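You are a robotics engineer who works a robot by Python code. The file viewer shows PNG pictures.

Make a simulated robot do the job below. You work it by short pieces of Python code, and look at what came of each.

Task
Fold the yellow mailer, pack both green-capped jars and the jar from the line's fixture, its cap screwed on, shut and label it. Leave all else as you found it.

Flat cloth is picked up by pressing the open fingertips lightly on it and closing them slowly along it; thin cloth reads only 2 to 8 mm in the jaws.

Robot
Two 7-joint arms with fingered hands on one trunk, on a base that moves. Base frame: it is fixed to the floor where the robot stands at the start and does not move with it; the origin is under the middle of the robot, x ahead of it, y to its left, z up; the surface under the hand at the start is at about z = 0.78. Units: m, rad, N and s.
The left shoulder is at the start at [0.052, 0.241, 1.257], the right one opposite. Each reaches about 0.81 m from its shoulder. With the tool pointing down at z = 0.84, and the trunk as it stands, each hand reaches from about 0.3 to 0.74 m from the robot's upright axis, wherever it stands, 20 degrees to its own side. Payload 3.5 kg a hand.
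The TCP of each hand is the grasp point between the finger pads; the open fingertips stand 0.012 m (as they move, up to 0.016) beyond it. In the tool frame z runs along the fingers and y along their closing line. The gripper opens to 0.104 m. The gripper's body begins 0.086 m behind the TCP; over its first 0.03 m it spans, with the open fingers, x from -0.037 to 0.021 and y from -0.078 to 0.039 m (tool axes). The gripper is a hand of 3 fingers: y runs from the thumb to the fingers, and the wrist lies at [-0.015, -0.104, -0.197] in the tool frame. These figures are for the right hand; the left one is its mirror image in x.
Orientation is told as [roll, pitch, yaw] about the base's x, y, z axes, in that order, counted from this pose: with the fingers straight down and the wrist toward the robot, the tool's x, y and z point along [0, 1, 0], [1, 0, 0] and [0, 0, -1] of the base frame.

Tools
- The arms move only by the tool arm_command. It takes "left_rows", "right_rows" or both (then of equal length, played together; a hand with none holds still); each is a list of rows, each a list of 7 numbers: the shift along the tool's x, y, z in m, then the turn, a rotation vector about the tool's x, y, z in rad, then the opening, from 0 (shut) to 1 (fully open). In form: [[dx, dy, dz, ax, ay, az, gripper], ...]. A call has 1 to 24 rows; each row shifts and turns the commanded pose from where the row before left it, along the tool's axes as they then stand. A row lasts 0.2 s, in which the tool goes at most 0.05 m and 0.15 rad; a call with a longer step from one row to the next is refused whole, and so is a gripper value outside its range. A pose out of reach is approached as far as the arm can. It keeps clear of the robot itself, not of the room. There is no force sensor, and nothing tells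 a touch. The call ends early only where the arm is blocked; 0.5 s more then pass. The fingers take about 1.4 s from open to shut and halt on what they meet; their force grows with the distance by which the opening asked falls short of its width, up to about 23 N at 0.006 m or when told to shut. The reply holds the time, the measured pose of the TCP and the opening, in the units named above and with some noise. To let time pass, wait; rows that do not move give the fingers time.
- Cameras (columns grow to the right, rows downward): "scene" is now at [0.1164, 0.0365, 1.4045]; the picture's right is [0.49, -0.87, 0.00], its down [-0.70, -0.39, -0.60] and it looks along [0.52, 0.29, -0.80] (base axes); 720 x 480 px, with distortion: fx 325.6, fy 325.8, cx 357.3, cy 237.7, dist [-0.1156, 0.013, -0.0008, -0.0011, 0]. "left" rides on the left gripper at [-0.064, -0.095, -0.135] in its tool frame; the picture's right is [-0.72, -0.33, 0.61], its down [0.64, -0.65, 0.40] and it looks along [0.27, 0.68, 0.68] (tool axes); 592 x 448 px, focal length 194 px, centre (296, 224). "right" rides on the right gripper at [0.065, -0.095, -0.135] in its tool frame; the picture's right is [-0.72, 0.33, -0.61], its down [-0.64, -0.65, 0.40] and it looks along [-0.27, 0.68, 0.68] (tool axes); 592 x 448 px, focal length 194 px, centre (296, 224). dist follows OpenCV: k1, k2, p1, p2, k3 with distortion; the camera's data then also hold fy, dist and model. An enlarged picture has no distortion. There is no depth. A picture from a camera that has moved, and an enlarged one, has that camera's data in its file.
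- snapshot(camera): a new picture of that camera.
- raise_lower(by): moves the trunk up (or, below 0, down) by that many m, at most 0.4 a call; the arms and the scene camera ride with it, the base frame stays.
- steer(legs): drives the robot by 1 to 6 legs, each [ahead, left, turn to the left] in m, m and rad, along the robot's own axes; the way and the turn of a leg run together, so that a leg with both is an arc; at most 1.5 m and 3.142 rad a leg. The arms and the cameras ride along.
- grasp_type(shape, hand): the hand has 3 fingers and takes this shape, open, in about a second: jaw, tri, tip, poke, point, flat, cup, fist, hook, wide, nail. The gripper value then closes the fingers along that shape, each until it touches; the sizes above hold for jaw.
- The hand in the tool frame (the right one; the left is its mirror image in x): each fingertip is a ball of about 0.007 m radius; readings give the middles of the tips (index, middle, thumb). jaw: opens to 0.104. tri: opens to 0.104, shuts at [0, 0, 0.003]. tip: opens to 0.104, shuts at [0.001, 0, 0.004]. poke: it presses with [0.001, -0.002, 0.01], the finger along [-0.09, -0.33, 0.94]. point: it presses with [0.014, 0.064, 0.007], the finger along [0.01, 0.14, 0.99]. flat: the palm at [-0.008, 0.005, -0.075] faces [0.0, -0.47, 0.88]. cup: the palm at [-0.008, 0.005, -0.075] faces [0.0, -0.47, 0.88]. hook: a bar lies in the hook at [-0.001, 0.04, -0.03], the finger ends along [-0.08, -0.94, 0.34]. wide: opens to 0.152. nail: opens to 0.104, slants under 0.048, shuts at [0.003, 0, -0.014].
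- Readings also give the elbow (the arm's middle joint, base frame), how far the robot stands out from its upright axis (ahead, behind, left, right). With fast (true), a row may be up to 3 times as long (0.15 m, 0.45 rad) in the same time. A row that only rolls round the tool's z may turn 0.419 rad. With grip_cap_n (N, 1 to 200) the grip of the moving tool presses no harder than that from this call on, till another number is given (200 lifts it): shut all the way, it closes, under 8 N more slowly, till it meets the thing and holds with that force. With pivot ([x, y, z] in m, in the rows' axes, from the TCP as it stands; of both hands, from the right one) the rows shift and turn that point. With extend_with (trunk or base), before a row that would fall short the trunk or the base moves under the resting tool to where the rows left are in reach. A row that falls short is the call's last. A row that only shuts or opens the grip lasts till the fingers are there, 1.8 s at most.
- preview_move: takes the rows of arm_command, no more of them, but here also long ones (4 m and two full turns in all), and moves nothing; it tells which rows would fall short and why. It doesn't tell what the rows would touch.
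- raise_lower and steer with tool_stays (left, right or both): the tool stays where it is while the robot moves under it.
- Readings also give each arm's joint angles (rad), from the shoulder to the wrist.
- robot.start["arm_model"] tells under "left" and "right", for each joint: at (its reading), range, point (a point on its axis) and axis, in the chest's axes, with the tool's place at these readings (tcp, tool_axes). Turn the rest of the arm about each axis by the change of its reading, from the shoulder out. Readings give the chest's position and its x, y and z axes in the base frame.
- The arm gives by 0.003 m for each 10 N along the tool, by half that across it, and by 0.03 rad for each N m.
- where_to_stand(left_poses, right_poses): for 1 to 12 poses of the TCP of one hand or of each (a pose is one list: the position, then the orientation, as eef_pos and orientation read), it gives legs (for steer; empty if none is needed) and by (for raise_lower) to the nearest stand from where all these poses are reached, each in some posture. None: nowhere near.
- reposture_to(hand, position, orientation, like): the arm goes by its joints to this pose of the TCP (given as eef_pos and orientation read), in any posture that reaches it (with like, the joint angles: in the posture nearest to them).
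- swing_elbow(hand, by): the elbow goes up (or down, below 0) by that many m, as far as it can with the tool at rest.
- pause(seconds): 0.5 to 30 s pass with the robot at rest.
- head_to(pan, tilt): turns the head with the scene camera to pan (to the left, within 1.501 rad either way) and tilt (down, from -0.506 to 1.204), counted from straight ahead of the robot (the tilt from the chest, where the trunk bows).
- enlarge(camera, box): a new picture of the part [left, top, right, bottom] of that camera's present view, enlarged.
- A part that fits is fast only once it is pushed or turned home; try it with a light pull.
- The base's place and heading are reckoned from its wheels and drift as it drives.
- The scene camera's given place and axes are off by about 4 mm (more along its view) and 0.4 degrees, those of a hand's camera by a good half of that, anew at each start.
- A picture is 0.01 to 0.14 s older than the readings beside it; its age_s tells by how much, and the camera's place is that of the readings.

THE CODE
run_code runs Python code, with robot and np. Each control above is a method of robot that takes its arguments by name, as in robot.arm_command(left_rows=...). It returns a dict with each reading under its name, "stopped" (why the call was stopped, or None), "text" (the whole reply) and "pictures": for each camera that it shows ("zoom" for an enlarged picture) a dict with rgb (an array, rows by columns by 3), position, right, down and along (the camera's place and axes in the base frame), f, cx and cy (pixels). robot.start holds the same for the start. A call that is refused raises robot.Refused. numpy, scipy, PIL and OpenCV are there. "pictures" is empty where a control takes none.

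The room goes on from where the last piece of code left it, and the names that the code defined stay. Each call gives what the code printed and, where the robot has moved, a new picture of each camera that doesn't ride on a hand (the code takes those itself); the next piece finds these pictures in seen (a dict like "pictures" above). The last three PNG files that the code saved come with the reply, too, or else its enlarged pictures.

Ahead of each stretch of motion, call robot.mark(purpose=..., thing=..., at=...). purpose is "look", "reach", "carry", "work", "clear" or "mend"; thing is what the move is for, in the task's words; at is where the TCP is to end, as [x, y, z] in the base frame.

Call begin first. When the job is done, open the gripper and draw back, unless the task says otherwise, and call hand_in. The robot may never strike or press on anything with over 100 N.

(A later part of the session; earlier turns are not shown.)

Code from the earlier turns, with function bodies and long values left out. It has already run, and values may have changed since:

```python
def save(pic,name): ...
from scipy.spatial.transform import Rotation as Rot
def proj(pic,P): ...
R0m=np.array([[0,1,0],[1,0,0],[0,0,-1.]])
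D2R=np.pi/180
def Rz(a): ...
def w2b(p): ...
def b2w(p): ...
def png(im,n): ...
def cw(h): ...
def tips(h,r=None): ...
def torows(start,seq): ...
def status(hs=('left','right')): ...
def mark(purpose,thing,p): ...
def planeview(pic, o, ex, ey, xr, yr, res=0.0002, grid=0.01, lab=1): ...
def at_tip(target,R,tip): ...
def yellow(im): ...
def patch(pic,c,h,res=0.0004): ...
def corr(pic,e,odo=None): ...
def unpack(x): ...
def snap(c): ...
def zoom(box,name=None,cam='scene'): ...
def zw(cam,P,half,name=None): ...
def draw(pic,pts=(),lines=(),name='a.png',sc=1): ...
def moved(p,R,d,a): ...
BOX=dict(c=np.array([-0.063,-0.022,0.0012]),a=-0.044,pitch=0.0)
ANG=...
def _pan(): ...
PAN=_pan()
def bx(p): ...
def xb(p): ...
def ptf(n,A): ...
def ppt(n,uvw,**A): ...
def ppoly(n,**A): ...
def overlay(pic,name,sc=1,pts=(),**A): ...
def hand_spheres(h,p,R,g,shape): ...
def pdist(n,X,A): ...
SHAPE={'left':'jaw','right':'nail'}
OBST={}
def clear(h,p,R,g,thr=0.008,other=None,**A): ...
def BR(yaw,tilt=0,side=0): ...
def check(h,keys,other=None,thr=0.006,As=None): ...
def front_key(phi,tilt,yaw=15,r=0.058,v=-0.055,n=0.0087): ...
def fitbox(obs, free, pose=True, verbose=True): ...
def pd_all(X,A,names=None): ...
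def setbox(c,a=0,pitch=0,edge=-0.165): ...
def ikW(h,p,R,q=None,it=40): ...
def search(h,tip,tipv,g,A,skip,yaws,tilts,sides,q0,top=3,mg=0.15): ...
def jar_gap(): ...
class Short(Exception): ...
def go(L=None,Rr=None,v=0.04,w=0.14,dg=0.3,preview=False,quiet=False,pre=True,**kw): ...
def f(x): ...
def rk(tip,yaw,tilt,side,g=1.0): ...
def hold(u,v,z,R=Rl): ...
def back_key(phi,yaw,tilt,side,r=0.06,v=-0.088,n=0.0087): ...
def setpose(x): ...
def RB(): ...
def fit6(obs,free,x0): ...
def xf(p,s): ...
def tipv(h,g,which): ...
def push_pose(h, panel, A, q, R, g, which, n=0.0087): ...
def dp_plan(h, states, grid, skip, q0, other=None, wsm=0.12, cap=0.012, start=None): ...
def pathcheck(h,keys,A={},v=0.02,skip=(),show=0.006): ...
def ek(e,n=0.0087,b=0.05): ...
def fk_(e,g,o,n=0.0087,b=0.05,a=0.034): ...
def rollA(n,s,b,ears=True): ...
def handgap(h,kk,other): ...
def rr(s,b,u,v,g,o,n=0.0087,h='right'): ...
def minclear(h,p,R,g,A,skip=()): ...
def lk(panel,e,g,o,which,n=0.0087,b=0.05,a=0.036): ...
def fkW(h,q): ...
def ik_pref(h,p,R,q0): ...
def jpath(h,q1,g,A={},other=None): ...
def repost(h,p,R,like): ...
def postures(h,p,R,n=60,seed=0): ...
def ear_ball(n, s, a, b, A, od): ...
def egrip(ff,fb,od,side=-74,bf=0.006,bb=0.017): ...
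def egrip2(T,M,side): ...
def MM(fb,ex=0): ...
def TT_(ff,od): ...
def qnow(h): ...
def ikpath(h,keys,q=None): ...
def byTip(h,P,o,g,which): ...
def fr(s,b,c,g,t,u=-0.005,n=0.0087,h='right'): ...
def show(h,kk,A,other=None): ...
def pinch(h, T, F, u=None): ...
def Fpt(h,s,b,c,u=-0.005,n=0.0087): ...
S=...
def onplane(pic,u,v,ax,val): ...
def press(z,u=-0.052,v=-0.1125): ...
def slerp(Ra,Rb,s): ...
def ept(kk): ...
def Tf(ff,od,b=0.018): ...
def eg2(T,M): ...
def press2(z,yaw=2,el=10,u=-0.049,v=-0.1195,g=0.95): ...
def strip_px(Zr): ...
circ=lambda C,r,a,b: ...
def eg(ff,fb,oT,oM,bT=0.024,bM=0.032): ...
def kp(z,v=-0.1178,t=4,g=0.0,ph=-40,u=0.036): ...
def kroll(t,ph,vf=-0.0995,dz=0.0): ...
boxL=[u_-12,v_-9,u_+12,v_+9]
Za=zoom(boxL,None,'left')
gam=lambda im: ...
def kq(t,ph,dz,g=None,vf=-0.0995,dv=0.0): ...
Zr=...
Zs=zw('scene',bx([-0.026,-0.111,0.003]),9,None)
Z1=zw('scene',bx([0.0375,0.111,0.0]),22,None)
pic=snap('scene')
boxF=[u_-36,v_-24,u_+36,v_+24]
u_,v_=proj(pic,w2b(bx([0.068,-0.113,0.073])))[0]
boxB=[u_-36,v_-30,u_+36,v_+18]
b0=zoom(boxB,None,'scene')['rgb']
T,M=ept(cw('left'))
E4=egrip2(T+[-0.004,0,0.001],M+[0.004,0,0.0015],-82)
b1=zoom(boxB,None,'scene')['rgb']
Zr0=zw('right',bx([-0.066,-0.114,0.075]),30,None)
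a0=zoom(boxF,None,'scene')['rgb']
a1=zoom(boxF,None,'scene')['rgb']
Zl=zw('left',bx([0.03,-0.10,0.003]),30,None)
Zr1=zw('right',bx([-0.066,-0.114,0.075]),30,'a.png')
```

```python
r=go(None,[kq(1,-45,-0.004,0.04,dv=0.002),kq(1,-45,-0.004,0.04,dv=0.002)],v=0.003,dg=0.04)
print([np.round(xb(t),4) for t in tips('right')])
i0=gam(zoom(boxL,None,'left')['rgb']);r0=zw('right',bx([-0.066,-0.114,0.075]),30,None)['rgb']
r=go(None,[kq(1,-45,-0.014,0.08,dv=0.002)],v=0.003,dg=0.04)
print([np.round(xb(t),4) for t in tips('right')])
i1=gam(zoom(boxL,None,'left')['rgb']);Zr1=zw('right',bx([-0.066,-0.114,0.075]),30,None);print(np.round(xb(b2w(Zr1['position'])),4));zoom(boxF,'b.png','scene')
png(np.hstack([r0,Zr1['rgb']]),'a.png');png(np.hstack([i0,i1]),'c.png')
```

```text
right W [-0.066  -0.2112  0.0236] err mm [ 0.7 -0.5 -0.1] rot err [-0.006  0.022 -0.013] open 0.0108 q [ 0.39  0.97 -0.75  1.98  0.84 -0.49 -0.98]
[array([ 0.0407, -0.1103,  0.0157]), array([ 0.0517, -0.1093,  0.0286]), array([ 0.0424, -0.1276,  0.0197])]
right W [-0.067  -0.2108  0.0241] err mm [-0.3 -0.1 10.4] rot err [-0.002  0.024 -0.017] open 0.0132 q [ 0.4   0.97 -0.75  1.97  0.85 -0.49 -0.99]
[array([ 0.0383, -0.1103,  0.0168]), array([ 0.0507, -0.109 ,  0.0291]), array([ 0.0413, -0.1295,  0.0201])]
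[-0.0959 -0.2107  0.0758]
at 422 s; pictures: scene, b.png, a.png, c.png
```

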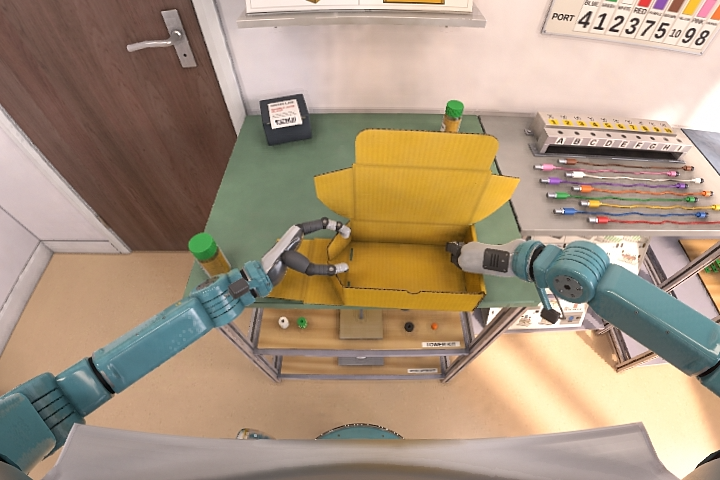

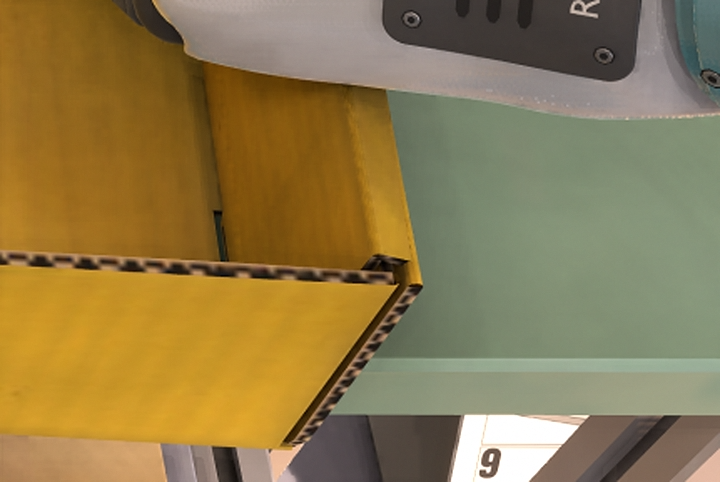

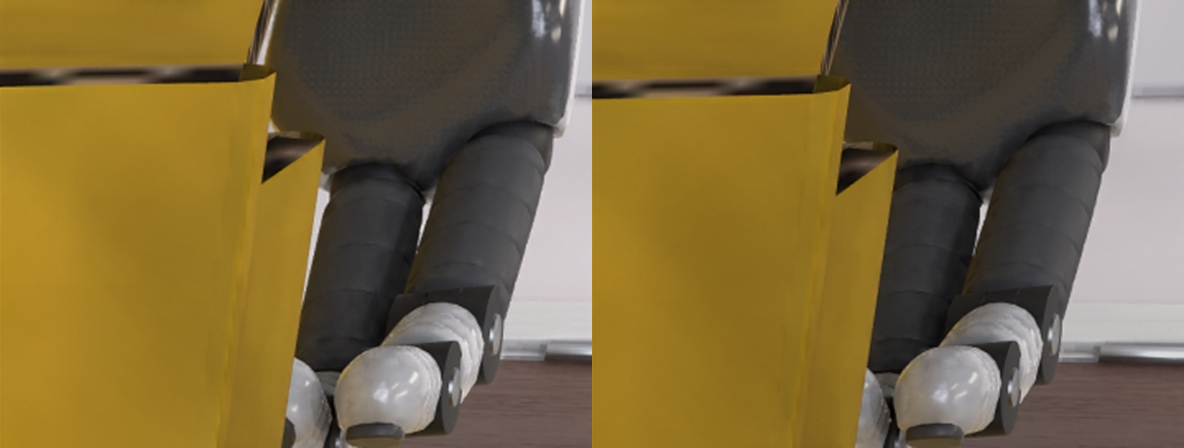

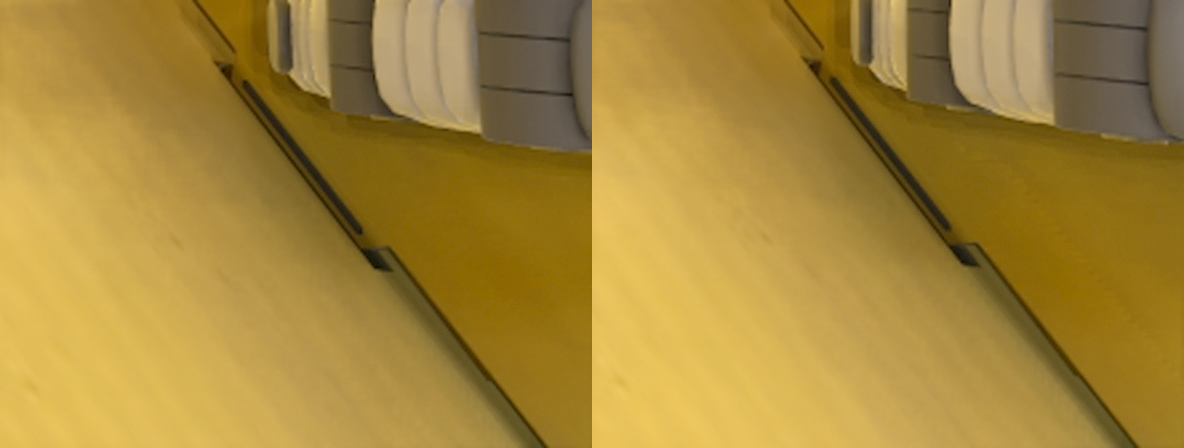

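```python
mark('work','yellow mailer',kq(1,-45,-0.02,0.57,dv=0.002)[0])
r=go(None,[kq(1,-45,0.004,0.13,dv=0.002),kq(1,-45,0.004,0.34,dv=0.002),kq(1,-45,-0.013,0.38,dv=0.002),kq(1,-45,-0.018,0.55,dv=0.003)],v=0.004,dg=0.07)
print([np.round(xb(t),4) for t in tips('right')])
Zr1=zw('right',bx([-0.066,-0.114,0.075]),30,'a.png');print(np.round(xb(b2w(Zr1['position'])),4));zoom(boxF,'b.png','scene')
Zl=zw('left',bx([0.03,-0.09,0.003]),35,None);png(gam(Zl['rgb']),'c.png')
```

```text
right W [-0.0671 -0.2085  0.0186] err mm [-0.5  1.3  8.9] rot err [ 0.008  0.029 -0.006] open 0.0562 q [ 0.42  0.97 -0.78  1.96  0.88 -0.47 -1.01]
[array([ 0.0398, -0.0816,  0.012 ]), array([ 0.0526, -0.0825,  0.0234]), array([ 0.0426, -0.1544,  0.015 ])]
[-0.0958 -0.21    0.0734]
at 426 s; pictures: scene, a.png, b.png, c.png
```

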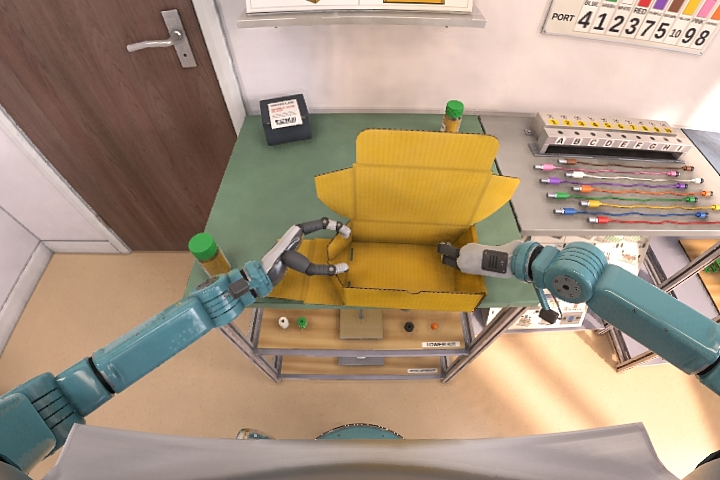

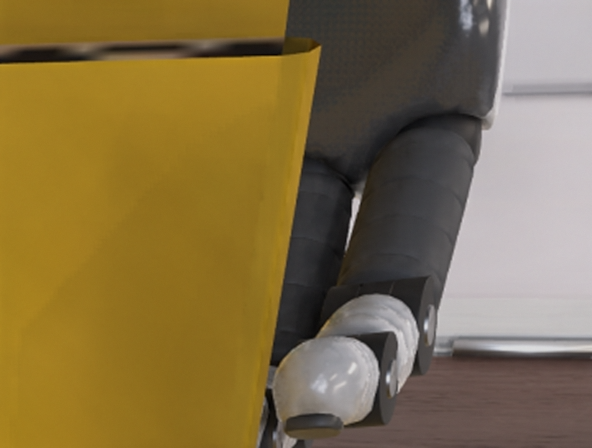

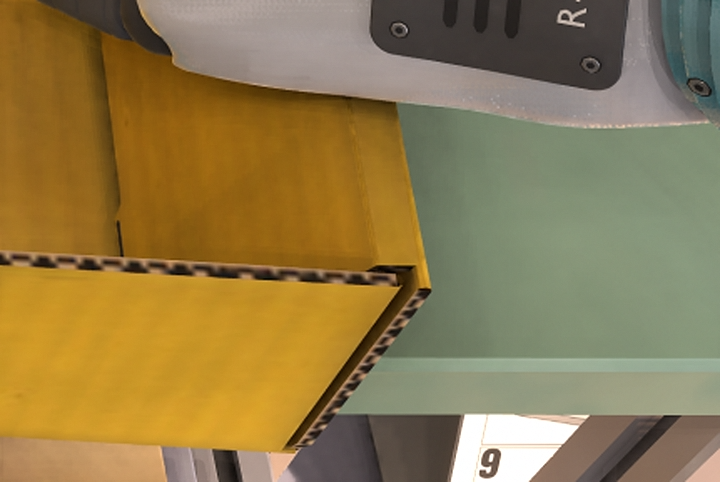

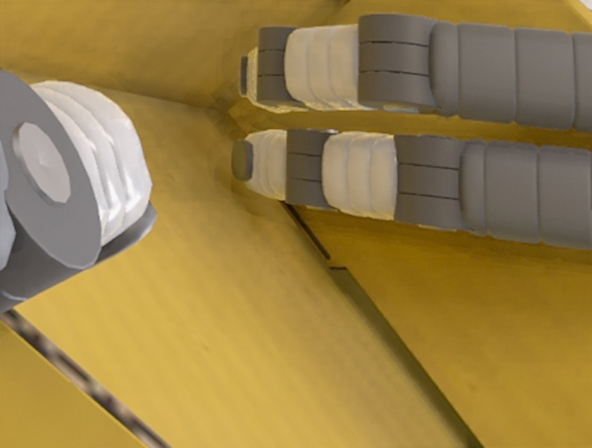

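```python
mark('work','yellow mailer',kq(1,-45,0.0,0.0,dv=0.002)[0])
r=go(None,[kq(1,-45,-0.005,0.5,dv=0.002),kq(1,-45,0.001,0.2,dv=0.002),kq(1,-45,0.002,0.0,dv=0.002),kq(1,-45,0.002,0.0,dv=0.002)],v=0.004,dg=0.07)
print([np.round(xb(t),4) for t in tips('right')])
Zr1=zw('right',bx([-0.066,-0.114,0.075]),30,'a.png');print(np.round(xb(b2w(Zr1['position'])),4));zoom(boxF,'b.png','scene')
png(gam(zoom(boxL,None,'left')['rgb']),'c.png')
```

```text
right W [-0.0655 -0.211   0.0292] err mm [ 1.2 -0.2 -0.5] rot err [ 0.002  0.003 -0.001] open 0.0112 q [ 0.4   0.99 -0.76  1.98  0.87 -0.46 -1.  ]
[array([ 0.0415, -0.1105,  0.0221]), array([ 0.0522, -0.1087,  0.0342]), array([ 0.0427, -0.1286,  0.0263])]
[-0.096  -0.2146  0.0781]
at 429 s; pictures: scene, a.png, b.png, c.png
```

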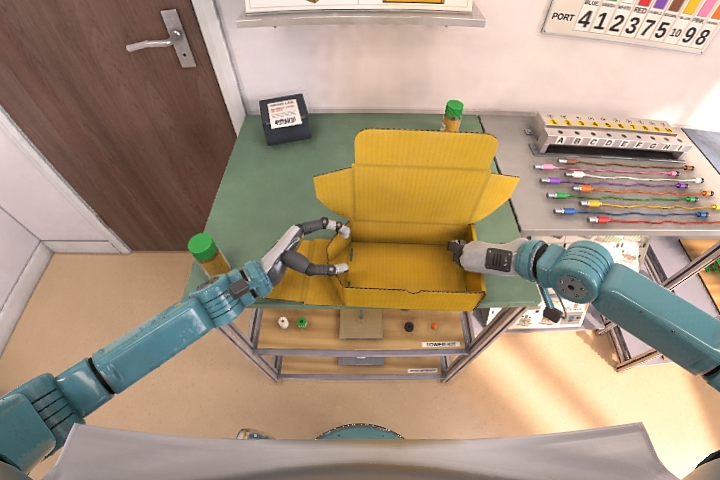

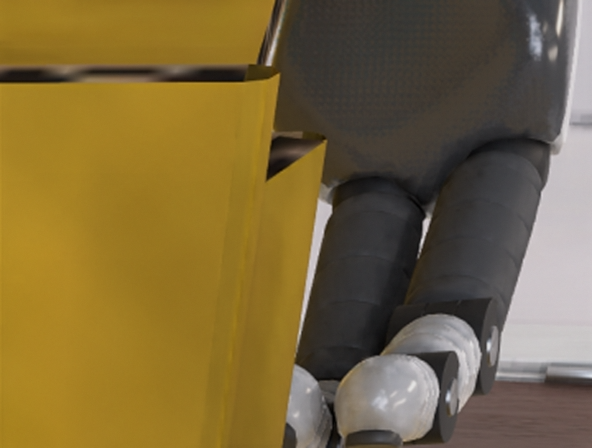

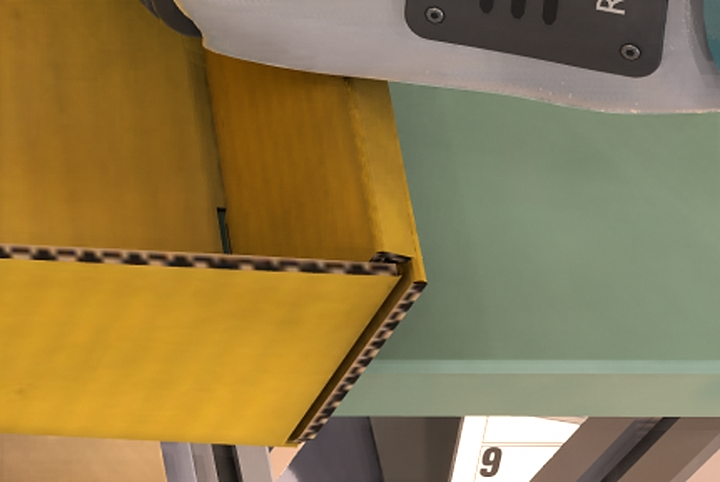

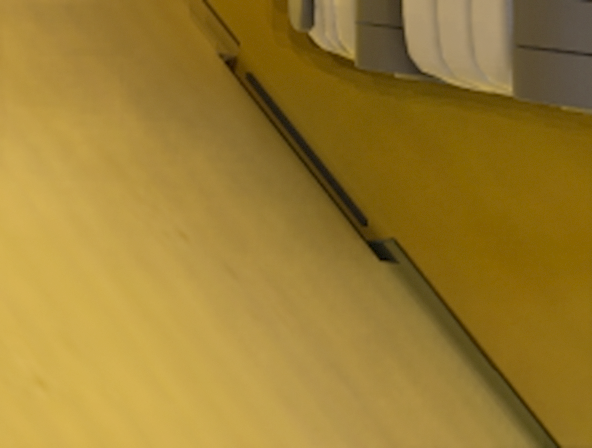

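```python
mark('clear','yellow mailer',kq(1,-45,0.002,0.0,dv=0.002)[0])
r=go(None,[kq(1,-45,0.001,0.3,dv=0.002)],dg=0.08)
print([np.round(xb(t),4) for t in tips('right')])
Zr1=zw('right',bx([-0.066,-0.114,0.075]),30,'a.png');print(np.round(xb(b2w(Zr1['position'])),4));zoom(boxF,'b.png','scene')
png(gam(zoom(boxL,None,'left')['rgb']),'c.png')
```

```text
right W [-0.0675 -0.2107  0.0282] err mm [-0.8  0.  -0.5] rot err [0.003 0.004 0.002] open 0.0291 q [ 0.4   0.99 -0.76  1.98  0.86 -0.46 -1.  ]
[array([ 0.0399, -0.0982,  0.0206]), array([ 0.0517, -0.0976,  0.0332]), array([ 0.0425, -0.143 ,  0.0247])]
[-0.0953 -0.2138  0.0774]
at 431 s; pictures: scene, a.png, b.png, c.png
```

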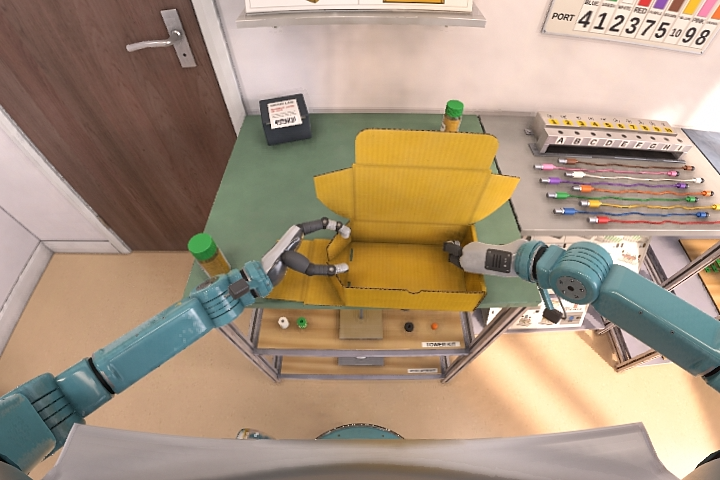

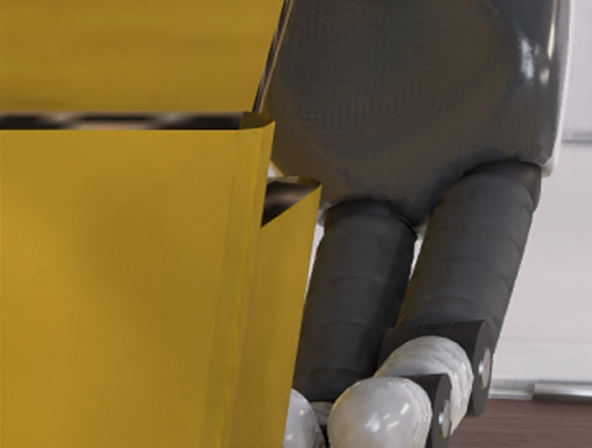

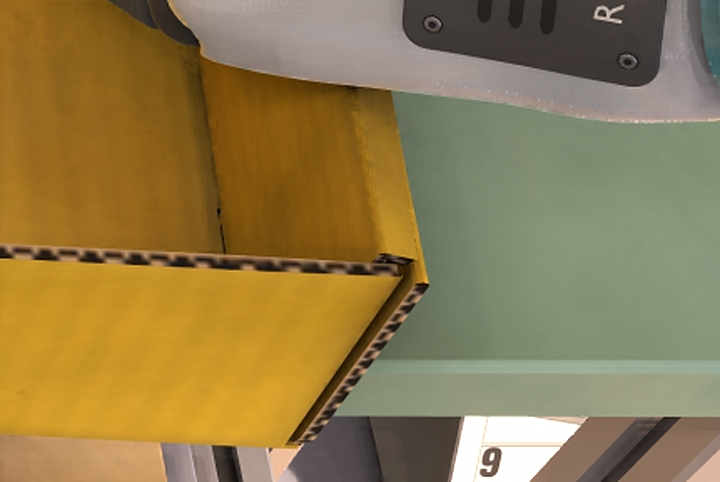

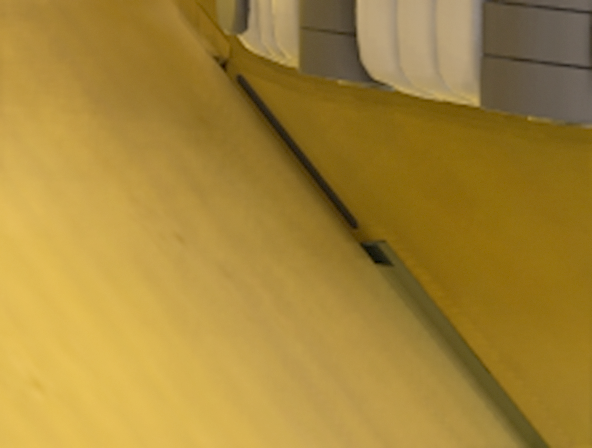

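```python
T,M=ept(cw('left'));E5=egrip2(T+[-0.007,0,0.007],M+[0.007,0,0.006],-82);E6=(E5[0]+[-0.004,0.004,0.025],E5[1],E5[2])
mark('clear','yellow mailer',E6[0])
r=go([E5,E6],None,v=[0.004,0.013],dg=0.05)
Zr1=zw('right',bx([-0.066,-0.114,0.075]),30,'a.png');print(np.round(xb(b2w(Zr1['position'])),4));zoom(boxF,'b.png','scene')
Z=zoom([240,150,540,350],None,'scene');overlay(Z,'c.png',1.5,front=86,back=86)
```

```text
left W [-0.1017  0.0342  0.1049] err mm [-2.6  1.4 -0.4] rot err [-0.001 -0.001 -0.   ] open 0.0771 q [ 0.42  0.7  -0.9   1.78 -0.23  0.18  2.26]
[-0.095  -0.214   0.0773]
at 433 s; pictures: scene, a.png, b.png, c.png
```

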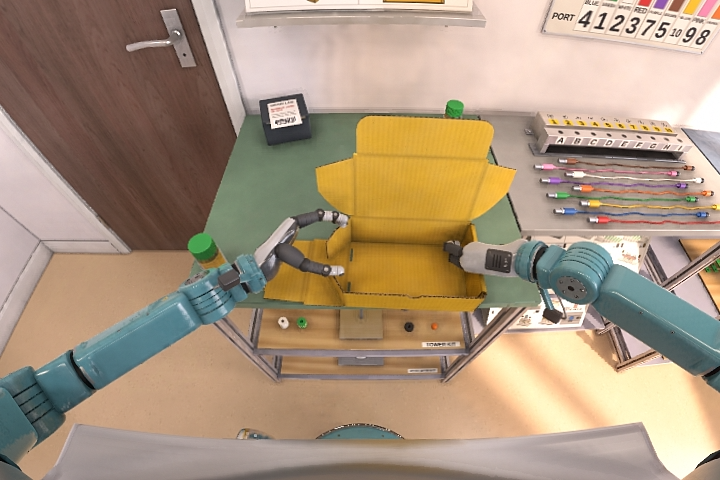

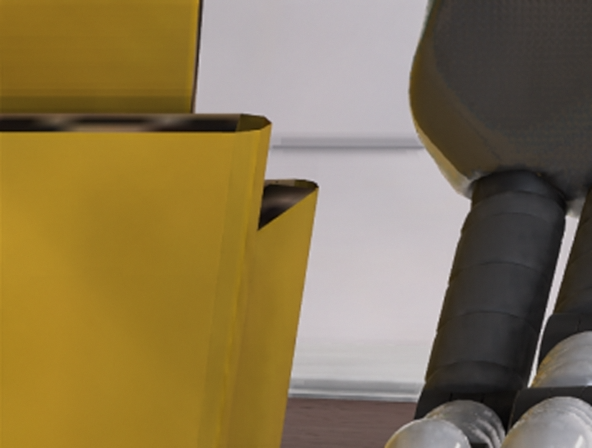

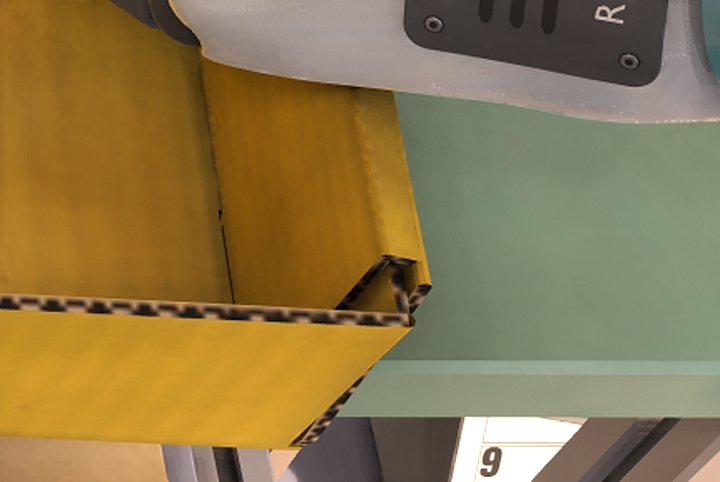

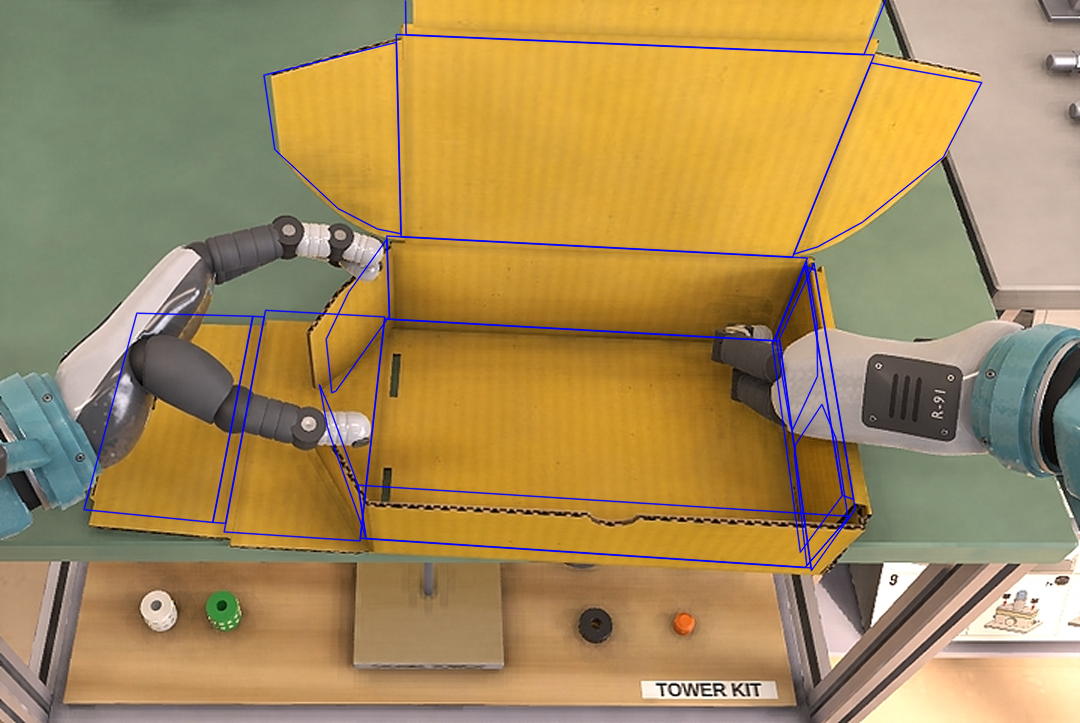

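```python
k=1/1.5
obs=[(Z,368*k,552*k,'base',(-0.0715,0.118)),(Z,821*k,574*k,'base',(-0.0715,-0.118)),(Z,366*k,504*k,'front',(-0.144,0.115)),(Z,860*k,526*k,'front',(-0.144,-0.115)),(Z,397*k,354*k,'base',(0.0525,0.1118)),(Z,394*k,396*k,'base',(0.0225,0.1118)),(Z,388*k,468*k,'base',(-0.0225,0.1118)),(Z,389*k,240*k,'back',(0.1445,0.115)),(Z,231*k,547*k,'sideL',(-0.073,0.191)),(Z,90*k,526*k,'innerL',(-0.0655,0.269)),(Z,309*k,332*k,'earBL',(0.127,0.182)),(Z,398*k,36*k,'lid',(0.2835,0.107)),(Z,876*k,52*k,'lid',(0.2835,-0.107))]
fitbox(obs,['front','back','earBL','lid'])
ANG.update(stripR=64,innerR=115,sideR=90,earFL=58)
pR,RR_,gR=cw('right')
kH=(bx([0.008,-0.028,0.0115]),BR(50,2,0),0.9)
K=[(pR-RR_@[0,0,0.045]+[0,0.002,0.02],RR_,0.36),(bx([0.0,-0.095,0.125]),BR(72,2,-20),0.5),(kH[0]+[0,0,0.085],kH[1],0.9),(kH[0]+[0,0,0.01],kH[1],0.9)]
pathcheck('right',K);ikpath('right',K)
print([round(handgap('right',k_,cw('left')),3) for k_ in K])
```

```text
c [-0.1042 -0.0912  0.0012] a -3.0 deg {'front': np.float64(84.0), 'back': np.float64(83.1), 'earBL': np.float64(53.6), 'lid': np.float64(4.1)} res mm [0.9 0.7 0.5 0.8 1.  1.7 0.8 0.7 0.4 0.7 0.2 1.1 0.6]
min clearance 8 base:thumb3.0
[-0.098 -0.207  0.081] [ 0.31  1.1  -0.64  2.23  0.77 -0.57 -0.82] e 0.0000 m 0.29 elbow z 0.25
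[-0.109 -0.186  0.126] [ 0.6   0.95 -0.6   2.26  1.   -1.13 -0.38] e 0.0000 m 0.25 elbow z 0.24
[-0.098 -0.12   0.098] [ 0.7   0.69 -0.72  2.1   0.85 -1.27  0.14] e 0.0000 m 0.41 elbow z 0.21
[-0.098 -0.12   0.023] [ 0.6   0.68 -0.8   1.96  0.76 -1.07  0.06] e 0.0000 m 0.55 elbow z 0.19
[np.float64(0.177), np.float64(0.162), np.float64(0.087), np.float64(0.095)]
at 433 s; pictures: none, as the robot has not moved
```

```python
import inspect
print(BOX,ANG)
Z=zoom([240,150,540,350])
```

```text
{'c': array([-0.1042, -0.0912,  0.0012]), 'a': np.float64(-0.053131733014044696), 'pitch': 0, 'roll': 0} {'front': np.float64(83.99526085245977), 'back': np.float64(83.11752085465798), 'lid': np.float64(4.108513858218099), 'tuck': 0.0, 'earFL': 58, 'earFR': 90, 'earBL': np.float64(53.64830062855345), 'earBR': 90, 'dustL': 0.0, 'dustR': np.float64(-15.968459510749573), 'sideL': 0.0, 'sideR': 90, 'stripL': 0.0, 'stripR': 64, 'innerL': 0.0, 'innerR': 115}
at 433 s; pictures: 864_zoom.png
```

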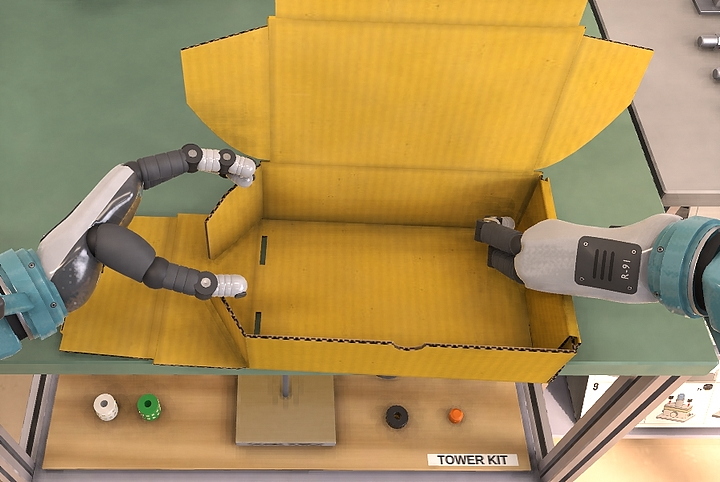

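```python
names=['expand','push_pose','rollA','minclear','clear','handgap','ptf','ppoly','postures','ikW','fkW','onplane','orthoW','planeview','draw','tri','onz','slerp','sync','keep','fit6','dp_plan','mirror','save','png']
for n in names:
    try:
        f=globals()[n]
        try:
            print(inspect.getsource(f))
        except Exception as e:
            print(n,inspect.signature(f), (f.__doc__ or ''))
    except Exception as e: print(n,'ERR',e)
print(PAN)
print(OBST)
for k in K: print(np.round(k[0],4),np.round(xb(k[0]),4),k[2])
S=snap('scene');save(S,'S')
```

```text
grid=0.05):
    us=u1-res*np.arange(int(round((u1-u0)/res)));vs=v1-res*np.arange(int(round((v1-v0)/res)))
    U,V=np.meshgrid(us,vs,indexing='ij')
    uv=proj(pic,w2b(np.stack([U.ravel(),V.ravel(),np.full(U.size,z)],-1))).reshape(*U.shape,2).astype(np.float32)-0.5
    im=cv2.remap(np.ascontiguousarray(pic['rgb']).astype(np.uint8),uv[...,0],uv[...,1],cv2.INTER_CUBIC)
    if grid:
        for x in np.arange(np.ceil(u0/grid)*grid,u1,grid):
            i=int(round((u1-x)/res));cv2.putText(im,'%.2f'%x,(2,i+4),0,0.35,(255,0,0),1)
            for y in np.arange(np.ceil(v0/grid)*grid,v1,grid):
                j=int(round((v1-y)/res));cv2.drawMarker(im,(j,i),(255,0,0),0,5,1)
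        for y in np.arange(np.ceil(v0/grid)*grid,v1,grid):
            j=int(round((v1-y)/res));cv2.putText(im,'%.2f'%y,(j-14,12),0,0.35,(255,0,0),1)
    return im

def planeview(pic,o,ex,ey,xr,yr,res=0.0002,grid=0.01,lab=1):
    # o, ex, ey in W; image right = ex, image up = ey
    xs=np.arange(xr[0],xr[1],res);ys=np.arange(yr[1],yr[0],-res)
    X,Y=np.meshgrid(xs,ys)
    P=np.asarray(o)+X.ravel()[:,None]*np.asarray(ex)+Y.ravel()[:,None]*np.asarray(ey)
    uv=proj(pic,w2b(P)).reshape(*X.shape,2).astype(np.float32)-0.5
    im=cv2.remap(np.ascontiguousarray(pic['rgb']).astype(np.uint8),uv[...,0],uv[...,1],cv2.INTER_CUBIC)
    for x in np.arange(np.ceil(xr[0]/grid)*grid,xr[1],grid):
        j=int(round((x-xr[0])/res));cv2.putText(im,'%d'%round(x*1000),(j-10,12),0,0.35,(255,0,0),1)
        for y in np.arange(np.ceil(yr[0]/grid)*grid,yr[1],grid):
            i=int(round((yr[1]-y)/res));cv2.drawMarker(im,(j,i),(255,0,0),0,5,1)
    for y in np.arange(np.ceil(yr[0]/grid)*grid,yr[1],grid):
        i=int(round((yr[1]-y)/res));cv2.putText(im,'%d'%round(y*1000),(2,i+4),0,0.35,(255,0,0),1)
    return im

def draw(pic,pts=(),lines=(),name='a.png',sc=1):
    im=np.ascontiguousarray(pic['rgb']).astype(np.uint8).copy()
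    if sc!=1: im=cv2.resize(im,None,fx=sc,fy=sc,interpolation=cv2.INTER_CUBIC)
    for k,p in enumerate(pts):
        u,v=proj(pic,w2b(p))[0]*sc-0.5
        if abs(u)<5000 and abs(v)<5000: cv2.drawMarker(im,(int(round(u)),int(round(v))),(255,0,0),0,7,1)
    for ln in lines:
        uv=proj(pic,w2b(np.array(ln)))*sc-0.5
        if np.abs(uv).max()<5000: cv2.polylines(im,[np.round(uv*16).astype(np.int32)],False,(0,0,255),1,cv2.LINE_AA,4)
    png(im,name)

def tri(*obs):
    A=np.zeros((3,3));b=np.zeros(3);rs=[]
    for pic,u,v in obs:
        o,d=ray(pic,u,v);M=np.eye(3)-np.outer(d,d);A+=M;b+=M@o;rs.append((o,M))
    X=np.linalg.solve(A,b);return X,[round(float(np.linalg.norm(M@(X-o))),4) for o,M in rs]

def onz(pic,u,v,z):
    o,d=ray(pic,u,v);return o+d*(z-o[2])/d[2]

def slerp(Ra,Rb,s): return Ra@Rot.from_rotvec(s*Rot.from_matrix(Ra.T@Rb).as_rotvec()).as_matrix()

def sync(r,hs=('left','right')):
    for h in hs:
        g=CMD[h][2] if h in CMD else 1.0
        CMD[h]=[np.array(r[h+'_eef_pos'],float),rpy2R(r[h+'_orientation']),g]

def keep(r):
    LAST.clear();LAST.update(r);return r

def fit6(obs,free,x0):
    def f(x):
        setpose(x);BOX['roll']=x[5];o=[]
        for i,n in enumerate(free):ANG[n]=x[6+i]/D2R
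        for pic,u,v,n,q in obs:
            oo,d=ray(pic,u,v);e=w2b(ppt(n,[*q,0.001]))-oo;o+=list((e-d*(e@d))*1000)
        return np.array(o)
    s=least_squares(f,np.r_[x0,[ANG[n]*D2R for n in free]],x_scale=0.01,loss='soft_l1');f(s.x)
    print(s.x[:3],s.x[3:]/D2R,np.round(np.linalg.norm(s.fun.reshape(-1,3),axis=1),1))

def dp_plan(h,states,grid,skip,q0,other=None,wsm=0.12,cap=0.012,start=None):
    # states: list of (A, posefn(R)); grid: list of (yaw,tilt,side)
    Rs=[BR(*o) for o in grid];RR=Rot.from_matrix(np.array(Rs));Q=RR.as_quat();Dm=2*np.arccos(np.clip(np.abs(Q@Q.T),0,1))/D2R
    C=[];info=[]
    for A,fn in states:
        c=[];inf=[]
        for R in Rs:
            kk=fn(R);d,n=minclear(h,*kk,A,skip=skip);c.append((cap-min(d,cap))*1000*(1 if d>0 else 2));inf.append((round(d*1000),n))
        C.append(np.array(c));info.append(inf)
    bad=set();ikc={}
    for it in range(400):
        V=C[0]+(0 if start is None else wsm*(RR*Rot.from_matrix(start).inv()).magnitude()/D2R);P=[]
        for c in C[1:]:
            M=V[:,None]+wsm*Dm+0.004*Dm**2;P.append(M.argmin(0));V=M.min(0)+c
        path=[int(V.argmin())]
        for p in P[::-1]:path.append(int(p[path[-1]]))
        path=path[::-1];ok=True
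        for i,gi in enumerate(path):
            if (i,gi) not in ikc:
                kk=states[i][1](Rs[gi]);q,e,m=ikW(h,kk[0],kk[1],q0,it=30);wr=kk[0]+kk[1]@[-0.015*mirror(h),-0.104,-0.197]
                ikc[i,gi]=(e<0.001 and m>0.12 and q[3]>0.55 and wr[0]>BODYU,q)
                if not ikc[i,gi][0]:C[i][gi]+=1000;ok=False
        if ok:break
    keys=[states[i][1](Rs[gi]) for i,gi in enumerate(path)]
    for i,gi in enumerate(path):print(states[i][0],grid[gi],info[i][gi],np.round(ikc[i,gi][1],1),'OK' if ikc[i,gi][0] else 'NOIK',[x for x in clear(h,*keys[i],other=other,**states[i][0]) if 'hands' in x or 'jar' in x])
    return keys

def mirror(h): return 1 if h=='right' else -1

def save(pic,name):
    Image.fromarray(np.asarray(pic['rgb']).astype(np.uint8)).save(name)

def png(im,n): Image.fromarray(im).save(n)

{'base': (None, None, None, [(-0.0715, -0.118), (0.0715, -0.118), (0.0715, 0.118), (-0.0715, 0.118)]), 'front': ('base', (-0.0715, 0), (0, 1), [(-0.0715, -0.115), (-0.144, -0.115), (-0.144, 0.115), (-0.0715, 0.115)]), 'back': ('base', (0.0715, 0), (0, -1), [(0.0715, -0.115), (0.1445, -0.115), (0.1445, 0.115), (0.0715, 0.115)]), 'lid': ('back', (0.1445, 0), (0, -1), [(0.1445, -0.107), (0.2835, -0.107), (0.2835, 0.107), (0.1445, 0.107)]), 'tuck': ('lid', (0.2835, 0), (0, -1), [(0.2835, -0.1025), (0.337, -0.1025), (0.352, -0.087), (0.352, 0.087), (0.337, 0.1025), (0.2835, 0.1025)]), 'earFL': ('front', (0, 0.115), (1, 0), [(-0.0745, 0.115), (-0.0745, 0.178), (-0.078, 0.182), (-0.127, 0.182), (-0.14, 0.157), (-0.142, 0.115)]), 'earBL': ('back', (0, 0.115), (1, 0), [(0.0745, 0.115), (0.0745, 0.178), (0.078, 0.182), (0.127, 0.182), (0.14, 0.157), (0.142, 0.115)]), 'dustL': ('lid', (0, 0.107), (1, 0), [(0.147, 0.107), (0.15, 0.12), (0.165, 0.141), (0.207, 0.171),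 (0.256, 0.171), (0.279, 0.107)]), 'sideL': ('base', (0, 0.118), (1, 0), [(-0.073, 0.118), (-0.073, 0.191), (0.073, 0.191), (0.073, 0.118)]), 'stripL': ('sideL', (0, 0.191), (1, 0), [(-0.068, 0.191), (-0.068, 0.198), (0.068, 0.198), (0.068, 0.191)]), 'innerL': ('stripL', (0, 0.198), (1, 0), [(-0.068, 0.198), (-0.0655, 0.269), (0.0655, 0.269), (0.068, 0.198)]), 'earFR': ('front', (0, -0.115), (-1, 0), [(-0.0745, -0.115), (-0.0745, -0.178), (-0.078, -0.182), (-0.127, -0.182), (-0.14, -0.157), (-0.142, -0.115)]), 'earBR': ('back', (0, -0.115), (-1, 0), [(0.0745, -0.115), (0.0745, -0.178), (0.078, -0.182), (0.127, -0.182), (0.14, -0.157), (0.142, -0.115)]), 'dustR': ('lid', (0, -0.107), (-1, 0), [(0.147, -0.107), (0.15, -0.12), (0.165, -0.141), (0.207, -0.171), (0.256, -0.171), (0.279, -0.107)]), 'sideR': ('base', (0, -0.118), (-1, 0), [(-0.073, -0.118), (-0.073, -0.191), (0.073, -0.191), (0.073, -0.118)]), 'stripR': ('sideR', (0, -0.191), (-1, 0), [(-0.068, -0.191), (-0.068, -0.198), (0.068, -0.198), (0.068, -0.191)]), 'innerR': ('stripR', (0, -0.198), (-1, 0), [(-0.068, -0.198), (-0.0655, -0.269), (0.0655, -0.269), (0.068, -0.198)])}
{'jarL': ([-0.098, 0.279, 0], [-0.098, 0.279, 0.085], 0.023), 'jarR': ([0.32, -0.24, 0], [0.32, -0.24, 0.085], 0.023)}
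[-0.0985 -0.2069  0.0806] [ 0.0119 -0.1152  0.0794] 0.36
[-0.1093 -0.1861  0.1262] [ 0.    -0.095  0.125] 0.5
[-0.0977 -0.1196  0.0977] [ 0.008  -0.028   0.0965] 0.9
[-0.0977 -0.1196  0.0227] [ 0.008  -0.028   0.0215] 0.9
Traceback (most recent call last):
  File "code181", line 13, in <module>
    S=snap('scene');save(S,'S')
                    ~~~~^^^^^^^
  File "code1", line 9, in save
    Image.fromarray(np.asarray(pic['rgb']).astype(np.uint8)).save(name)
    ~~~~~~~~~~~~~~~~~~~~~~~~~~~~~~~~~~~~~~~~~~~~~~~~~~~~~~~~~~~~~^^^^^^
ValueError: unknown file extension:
at 433 s; pictures: none, as the robot has not moved
```

```python
S=snap('scene');save(S,'S.png')
```

```text
(pic, z, u0, u1, v0, v1, res=0.0005, grid=0.05)
at 433 s; pictures: S.png
```

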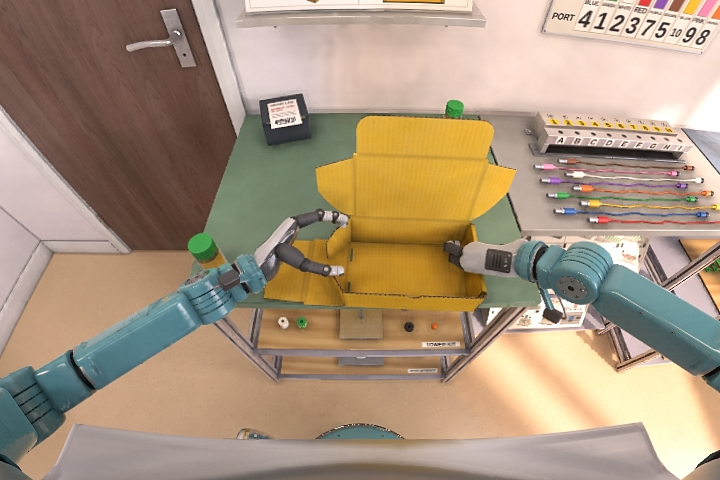

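```python
pathcheck('right',K)
print([round(handgap('right',k,cw('left'))*1000) for k in K+[kH]])
ikpath('right',K+[kH])
show('right',kH,{},other=cw('left'))
kP=(kH[0]+[0,0,-0.0075],kH[1],kH[2])
print([np.round(xb(kH[0]+kH[1]@tipv('right',kH[2],w)),4) for w in('index','middle','thumb')])
```

```text
min clearance 8 base:thumb3.0
[177, 162, 87, 95, 98]
[-0.098 -0.207  0.081] [ 0.31  1.1  -0.64  2.23  0.77 -0.57 -0.82] e 0.0000 m 0.29 elbow z 0.25
[-0.109 -0.186  0.126] [ 0.6   0.95 -0.6   2.26  1.   -1.13 -0.38] e 0.0000 m 0.25 elbow z 0.24
[-0.098 -0.12   0.098] [ 0.7   0.69 -0.72  2.1   0.85 -1.27  0.14] e 0.0000 m 0.41 elbow z 0.21
[-0.098 -0.12   0.023] [ 0.6   0.68 -0.8   1.96  0.76 -1.07  0.06] e 0.0000 m 0.55 elbow z 0.19
[-0.098 -0.12   0.013] [ 0.59  0.68 -0.83  1.94  0.75 -1.03  0.06] e 0.0000 m 0.57 elbow z 0.19
[-0.098 -0.12   0.013] g 0.90 [array([-0.027, -0.07 ,  0.008]), array([0.045, 0.012, 0.009])] ['base:thumb3.0 -2', 'table:thumb3.0 1']
[array([0.038 , 0.0171, 0.0099]), array([0.0511, 0.0062, 0.0094]), array([-0.0268, -0.0695,  0.0076])]
at 433 s; pictures: none, as the robot has not moved
```

```python
kP=(kH[0]+[0,0,-0.0055],kH[1],kH[2])
mark('reach','yellow mailer',kP[0])
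go(None,K+[kP],v=[0.025,0.035,0.04,0.03,0.008])
print(np.round(xb(tips('right')),4))
Z=zoom([240,150,540,350]);overlay(Z,'a.png',1.5)
```

```text
right W [-0.0957 -0.1202  0.013 ] err mm [ 2.  -0.6  5.8] rot err [-0.004 -0.002  0.002] open 0.0954 q [ 0.51  0.6  -0.69  1.93  0.73 -1.11 -0.04]
[[ 0.0406  0.0162  0.0094]
 [ 0.0528  0.0058  0.0087]
 [-0.0253 -0.0728  0.0077]]
at 437 s; pictures: scene, a.png
```

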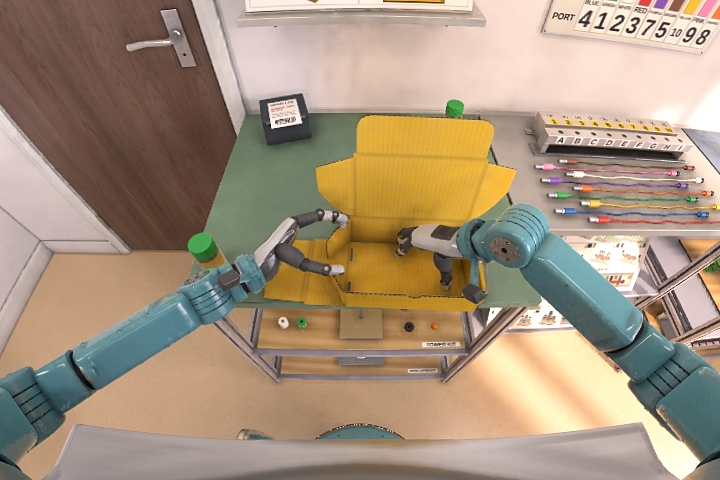

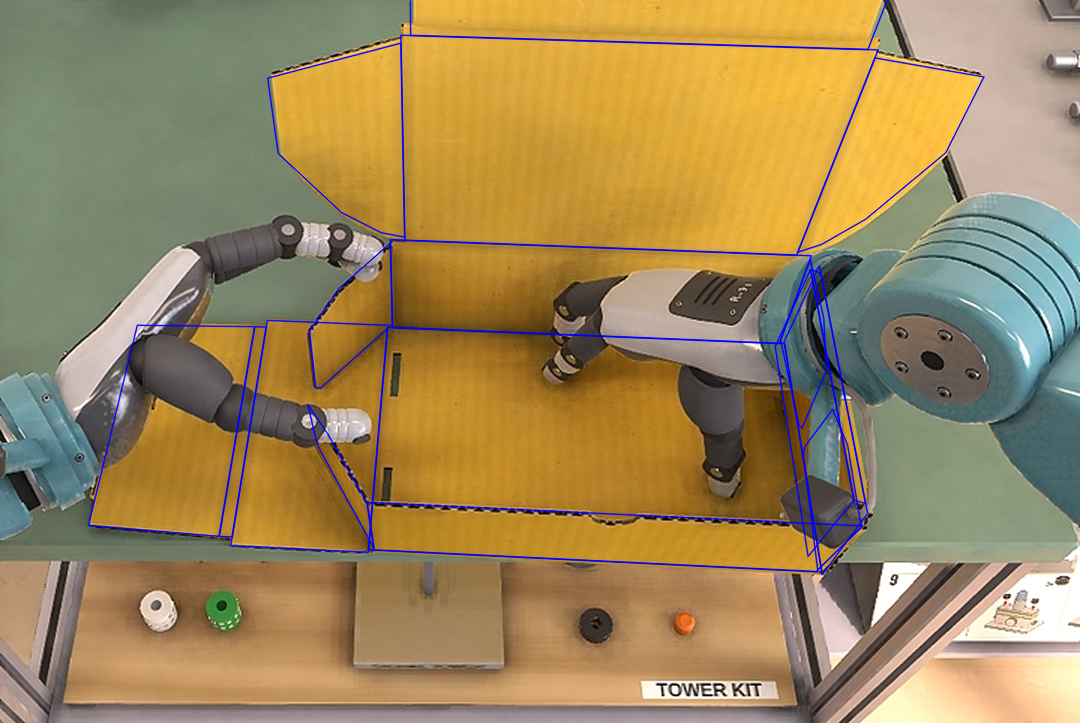

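```python
import copy
B0=copy.deepcopy(BOX)
def setB(c,a): BOX['c']=np.array([c[0],c[1],0.0012]);BOX['a']=a*D2R
def carry(kk,B_from,c,a):
    Rf=Rz(B_from['a']);Rt=Rz(a*D2R);p=(kk[0]-B_from['c'])@Rf@Rt.T+np.array([c[0],c[1],0.0012]);return (p,Rt@Rf.T@kk[1],kk[2])
cT,aT=(-0.108,-0.085),5
kD=carry(cw('right'),B0,cT,aT)
print(cw('left')[0],np.round(Rot.from_matrix(RB().T@cw('left')[1]@R0m.T).as_euler('ZXY',degrees=True),1),cw('left')[2])
setB(cT,aT)
def earang(h,kk,n):
    S,N=hand_spheres(h,np.array(kk[0]),kk[1],kk[2],SHAPE[h])
    last=None
    for a in range(175,40,-1):
        d=pdist(n,S[:,:3],{n:a})-S[:,3]
        if d.min()<0.0: return a+1,N[d.argmin()]
    return None
for side in(-75,-82):
  for v in(0.165,0.15,0.12,0.10,0.09,0.08,0.07):
    R=BR(0,0,side);kk=(bx([0,v,0.048]),R,0.72)
    print(side,v,earang('left',kk,'earFL'),earang('left',kk,'earBL'),[x for x in clear('left',*kk,other=kD) if 'ear' not in x])
BOX.update(copy.deepcopy(B0))
```

```text
[-0.0991  0.0327  0.1053] [-36.6 -79.3 -38. ] 0.735
-75 0.165 (43, 'thumb3.0') (45, 'index3.0') []
-75 0.15 (56, 'thumb3.0') (59, 'index3.0') []
-75 0.12 (102, 'thumb3.0') (105, 'index3.0') []
-75 0.1 (133, 'thumb3.0') (134, 'index3.0') []
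-75 0.09 (143, 'thumb3.0') (143, 'index3.0') []
-75 0.08 (151, 'thumb3.0') (150, 'index3.0') []
-75 0.07 (156, 'thumb3.0') (155, 'index3.0') []
-82 0.165 (43, 'thumb3.0') (45, 'index3.0') []
-82 0.15 (56, 'thumb3.0') (58, 'index3.0') []
-82 0.12 (102, 'thumb3.0') (104, 'index3.0') []
-82 0.1 (133, 'thumb3.0') (133, 'index3.0') []
-82 0.09 (143, 'thumb3.0') (143, 'middle3.0') []
-82 0.08 (151, 'thumb3.0') (150, 'middle3.0') []
-82 0.07 (156, 'thumb3.0') (156, 'middle3.0') []
at 437 s; pictures: none, as the robot has not moved
```

```python
setB(cT,aT)
RL=BR(0,0,-78)
L=[(bx([0,0.172,0.10]),RL,0.72),(bx([0,0.172,0.049]),RL,0.72)]
pathcheck('left',L);ikpath('left',L+[(bx([0,0.083,0.049]),RL,0.72)]);ikpath('right',[kD])
mid=(0.6*kD[0]+0.4*cw('right')[0],slerp(cw('right')[1],kD[1],0.6),kD[2])
mark('work','yellow mailer',kD[0])
go(L,[mid,kD],v=0.018,w=0.04)
Z=zoom([240,150,540,350]);overlay(Z,'a.png',1.5)
```

```text
min clearance 7 dustL:index1.0
[-0.123  0.086  0.101] [ 0.24  0.87 -0.78  1.99  0.07 -0.    2.04] e 0.0000 m 0.52 elbow z 0.20
[-0.123  0.086  0.05 ] [ 0.23  0.8  -0.82  1.81  0.16  0.13  1.87] e 0.0000 m 0.70 elbow z 0.18
[-0.115 -0.002  0.05 ] [ 0.27  0.54 -0.86  1.78  0.19 -0.05  1.71] e 0.0000 m 0.74 elbow z 0.14
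[-0.098 -0.112  0.007] [ 0.57  0.62 -0.76  1.88  0.86 -1.06 -0.18] e 0.0000 m 0.64 elbow z 0.18
left W [-0.1246  0.0889  0.0499] err mm [-1.6  2.6 -0.3] rot err [-0.    -0.002 -0.   ] open 0.075 q [ 0.19  0.77 -0.75  1.81 -0.19  0.14  2.2 ]
right W [-0.0961 -0.113   0.0126] err mm [ 1.5 -0.8  5.4] rot err [-0.008 -0.004 -0.006] open 0.0929 q [ 0.56  0.6  -0.73  1.89  0.84 -1.1  -0.18]
at 440 s; pictures: scene, a.png
```

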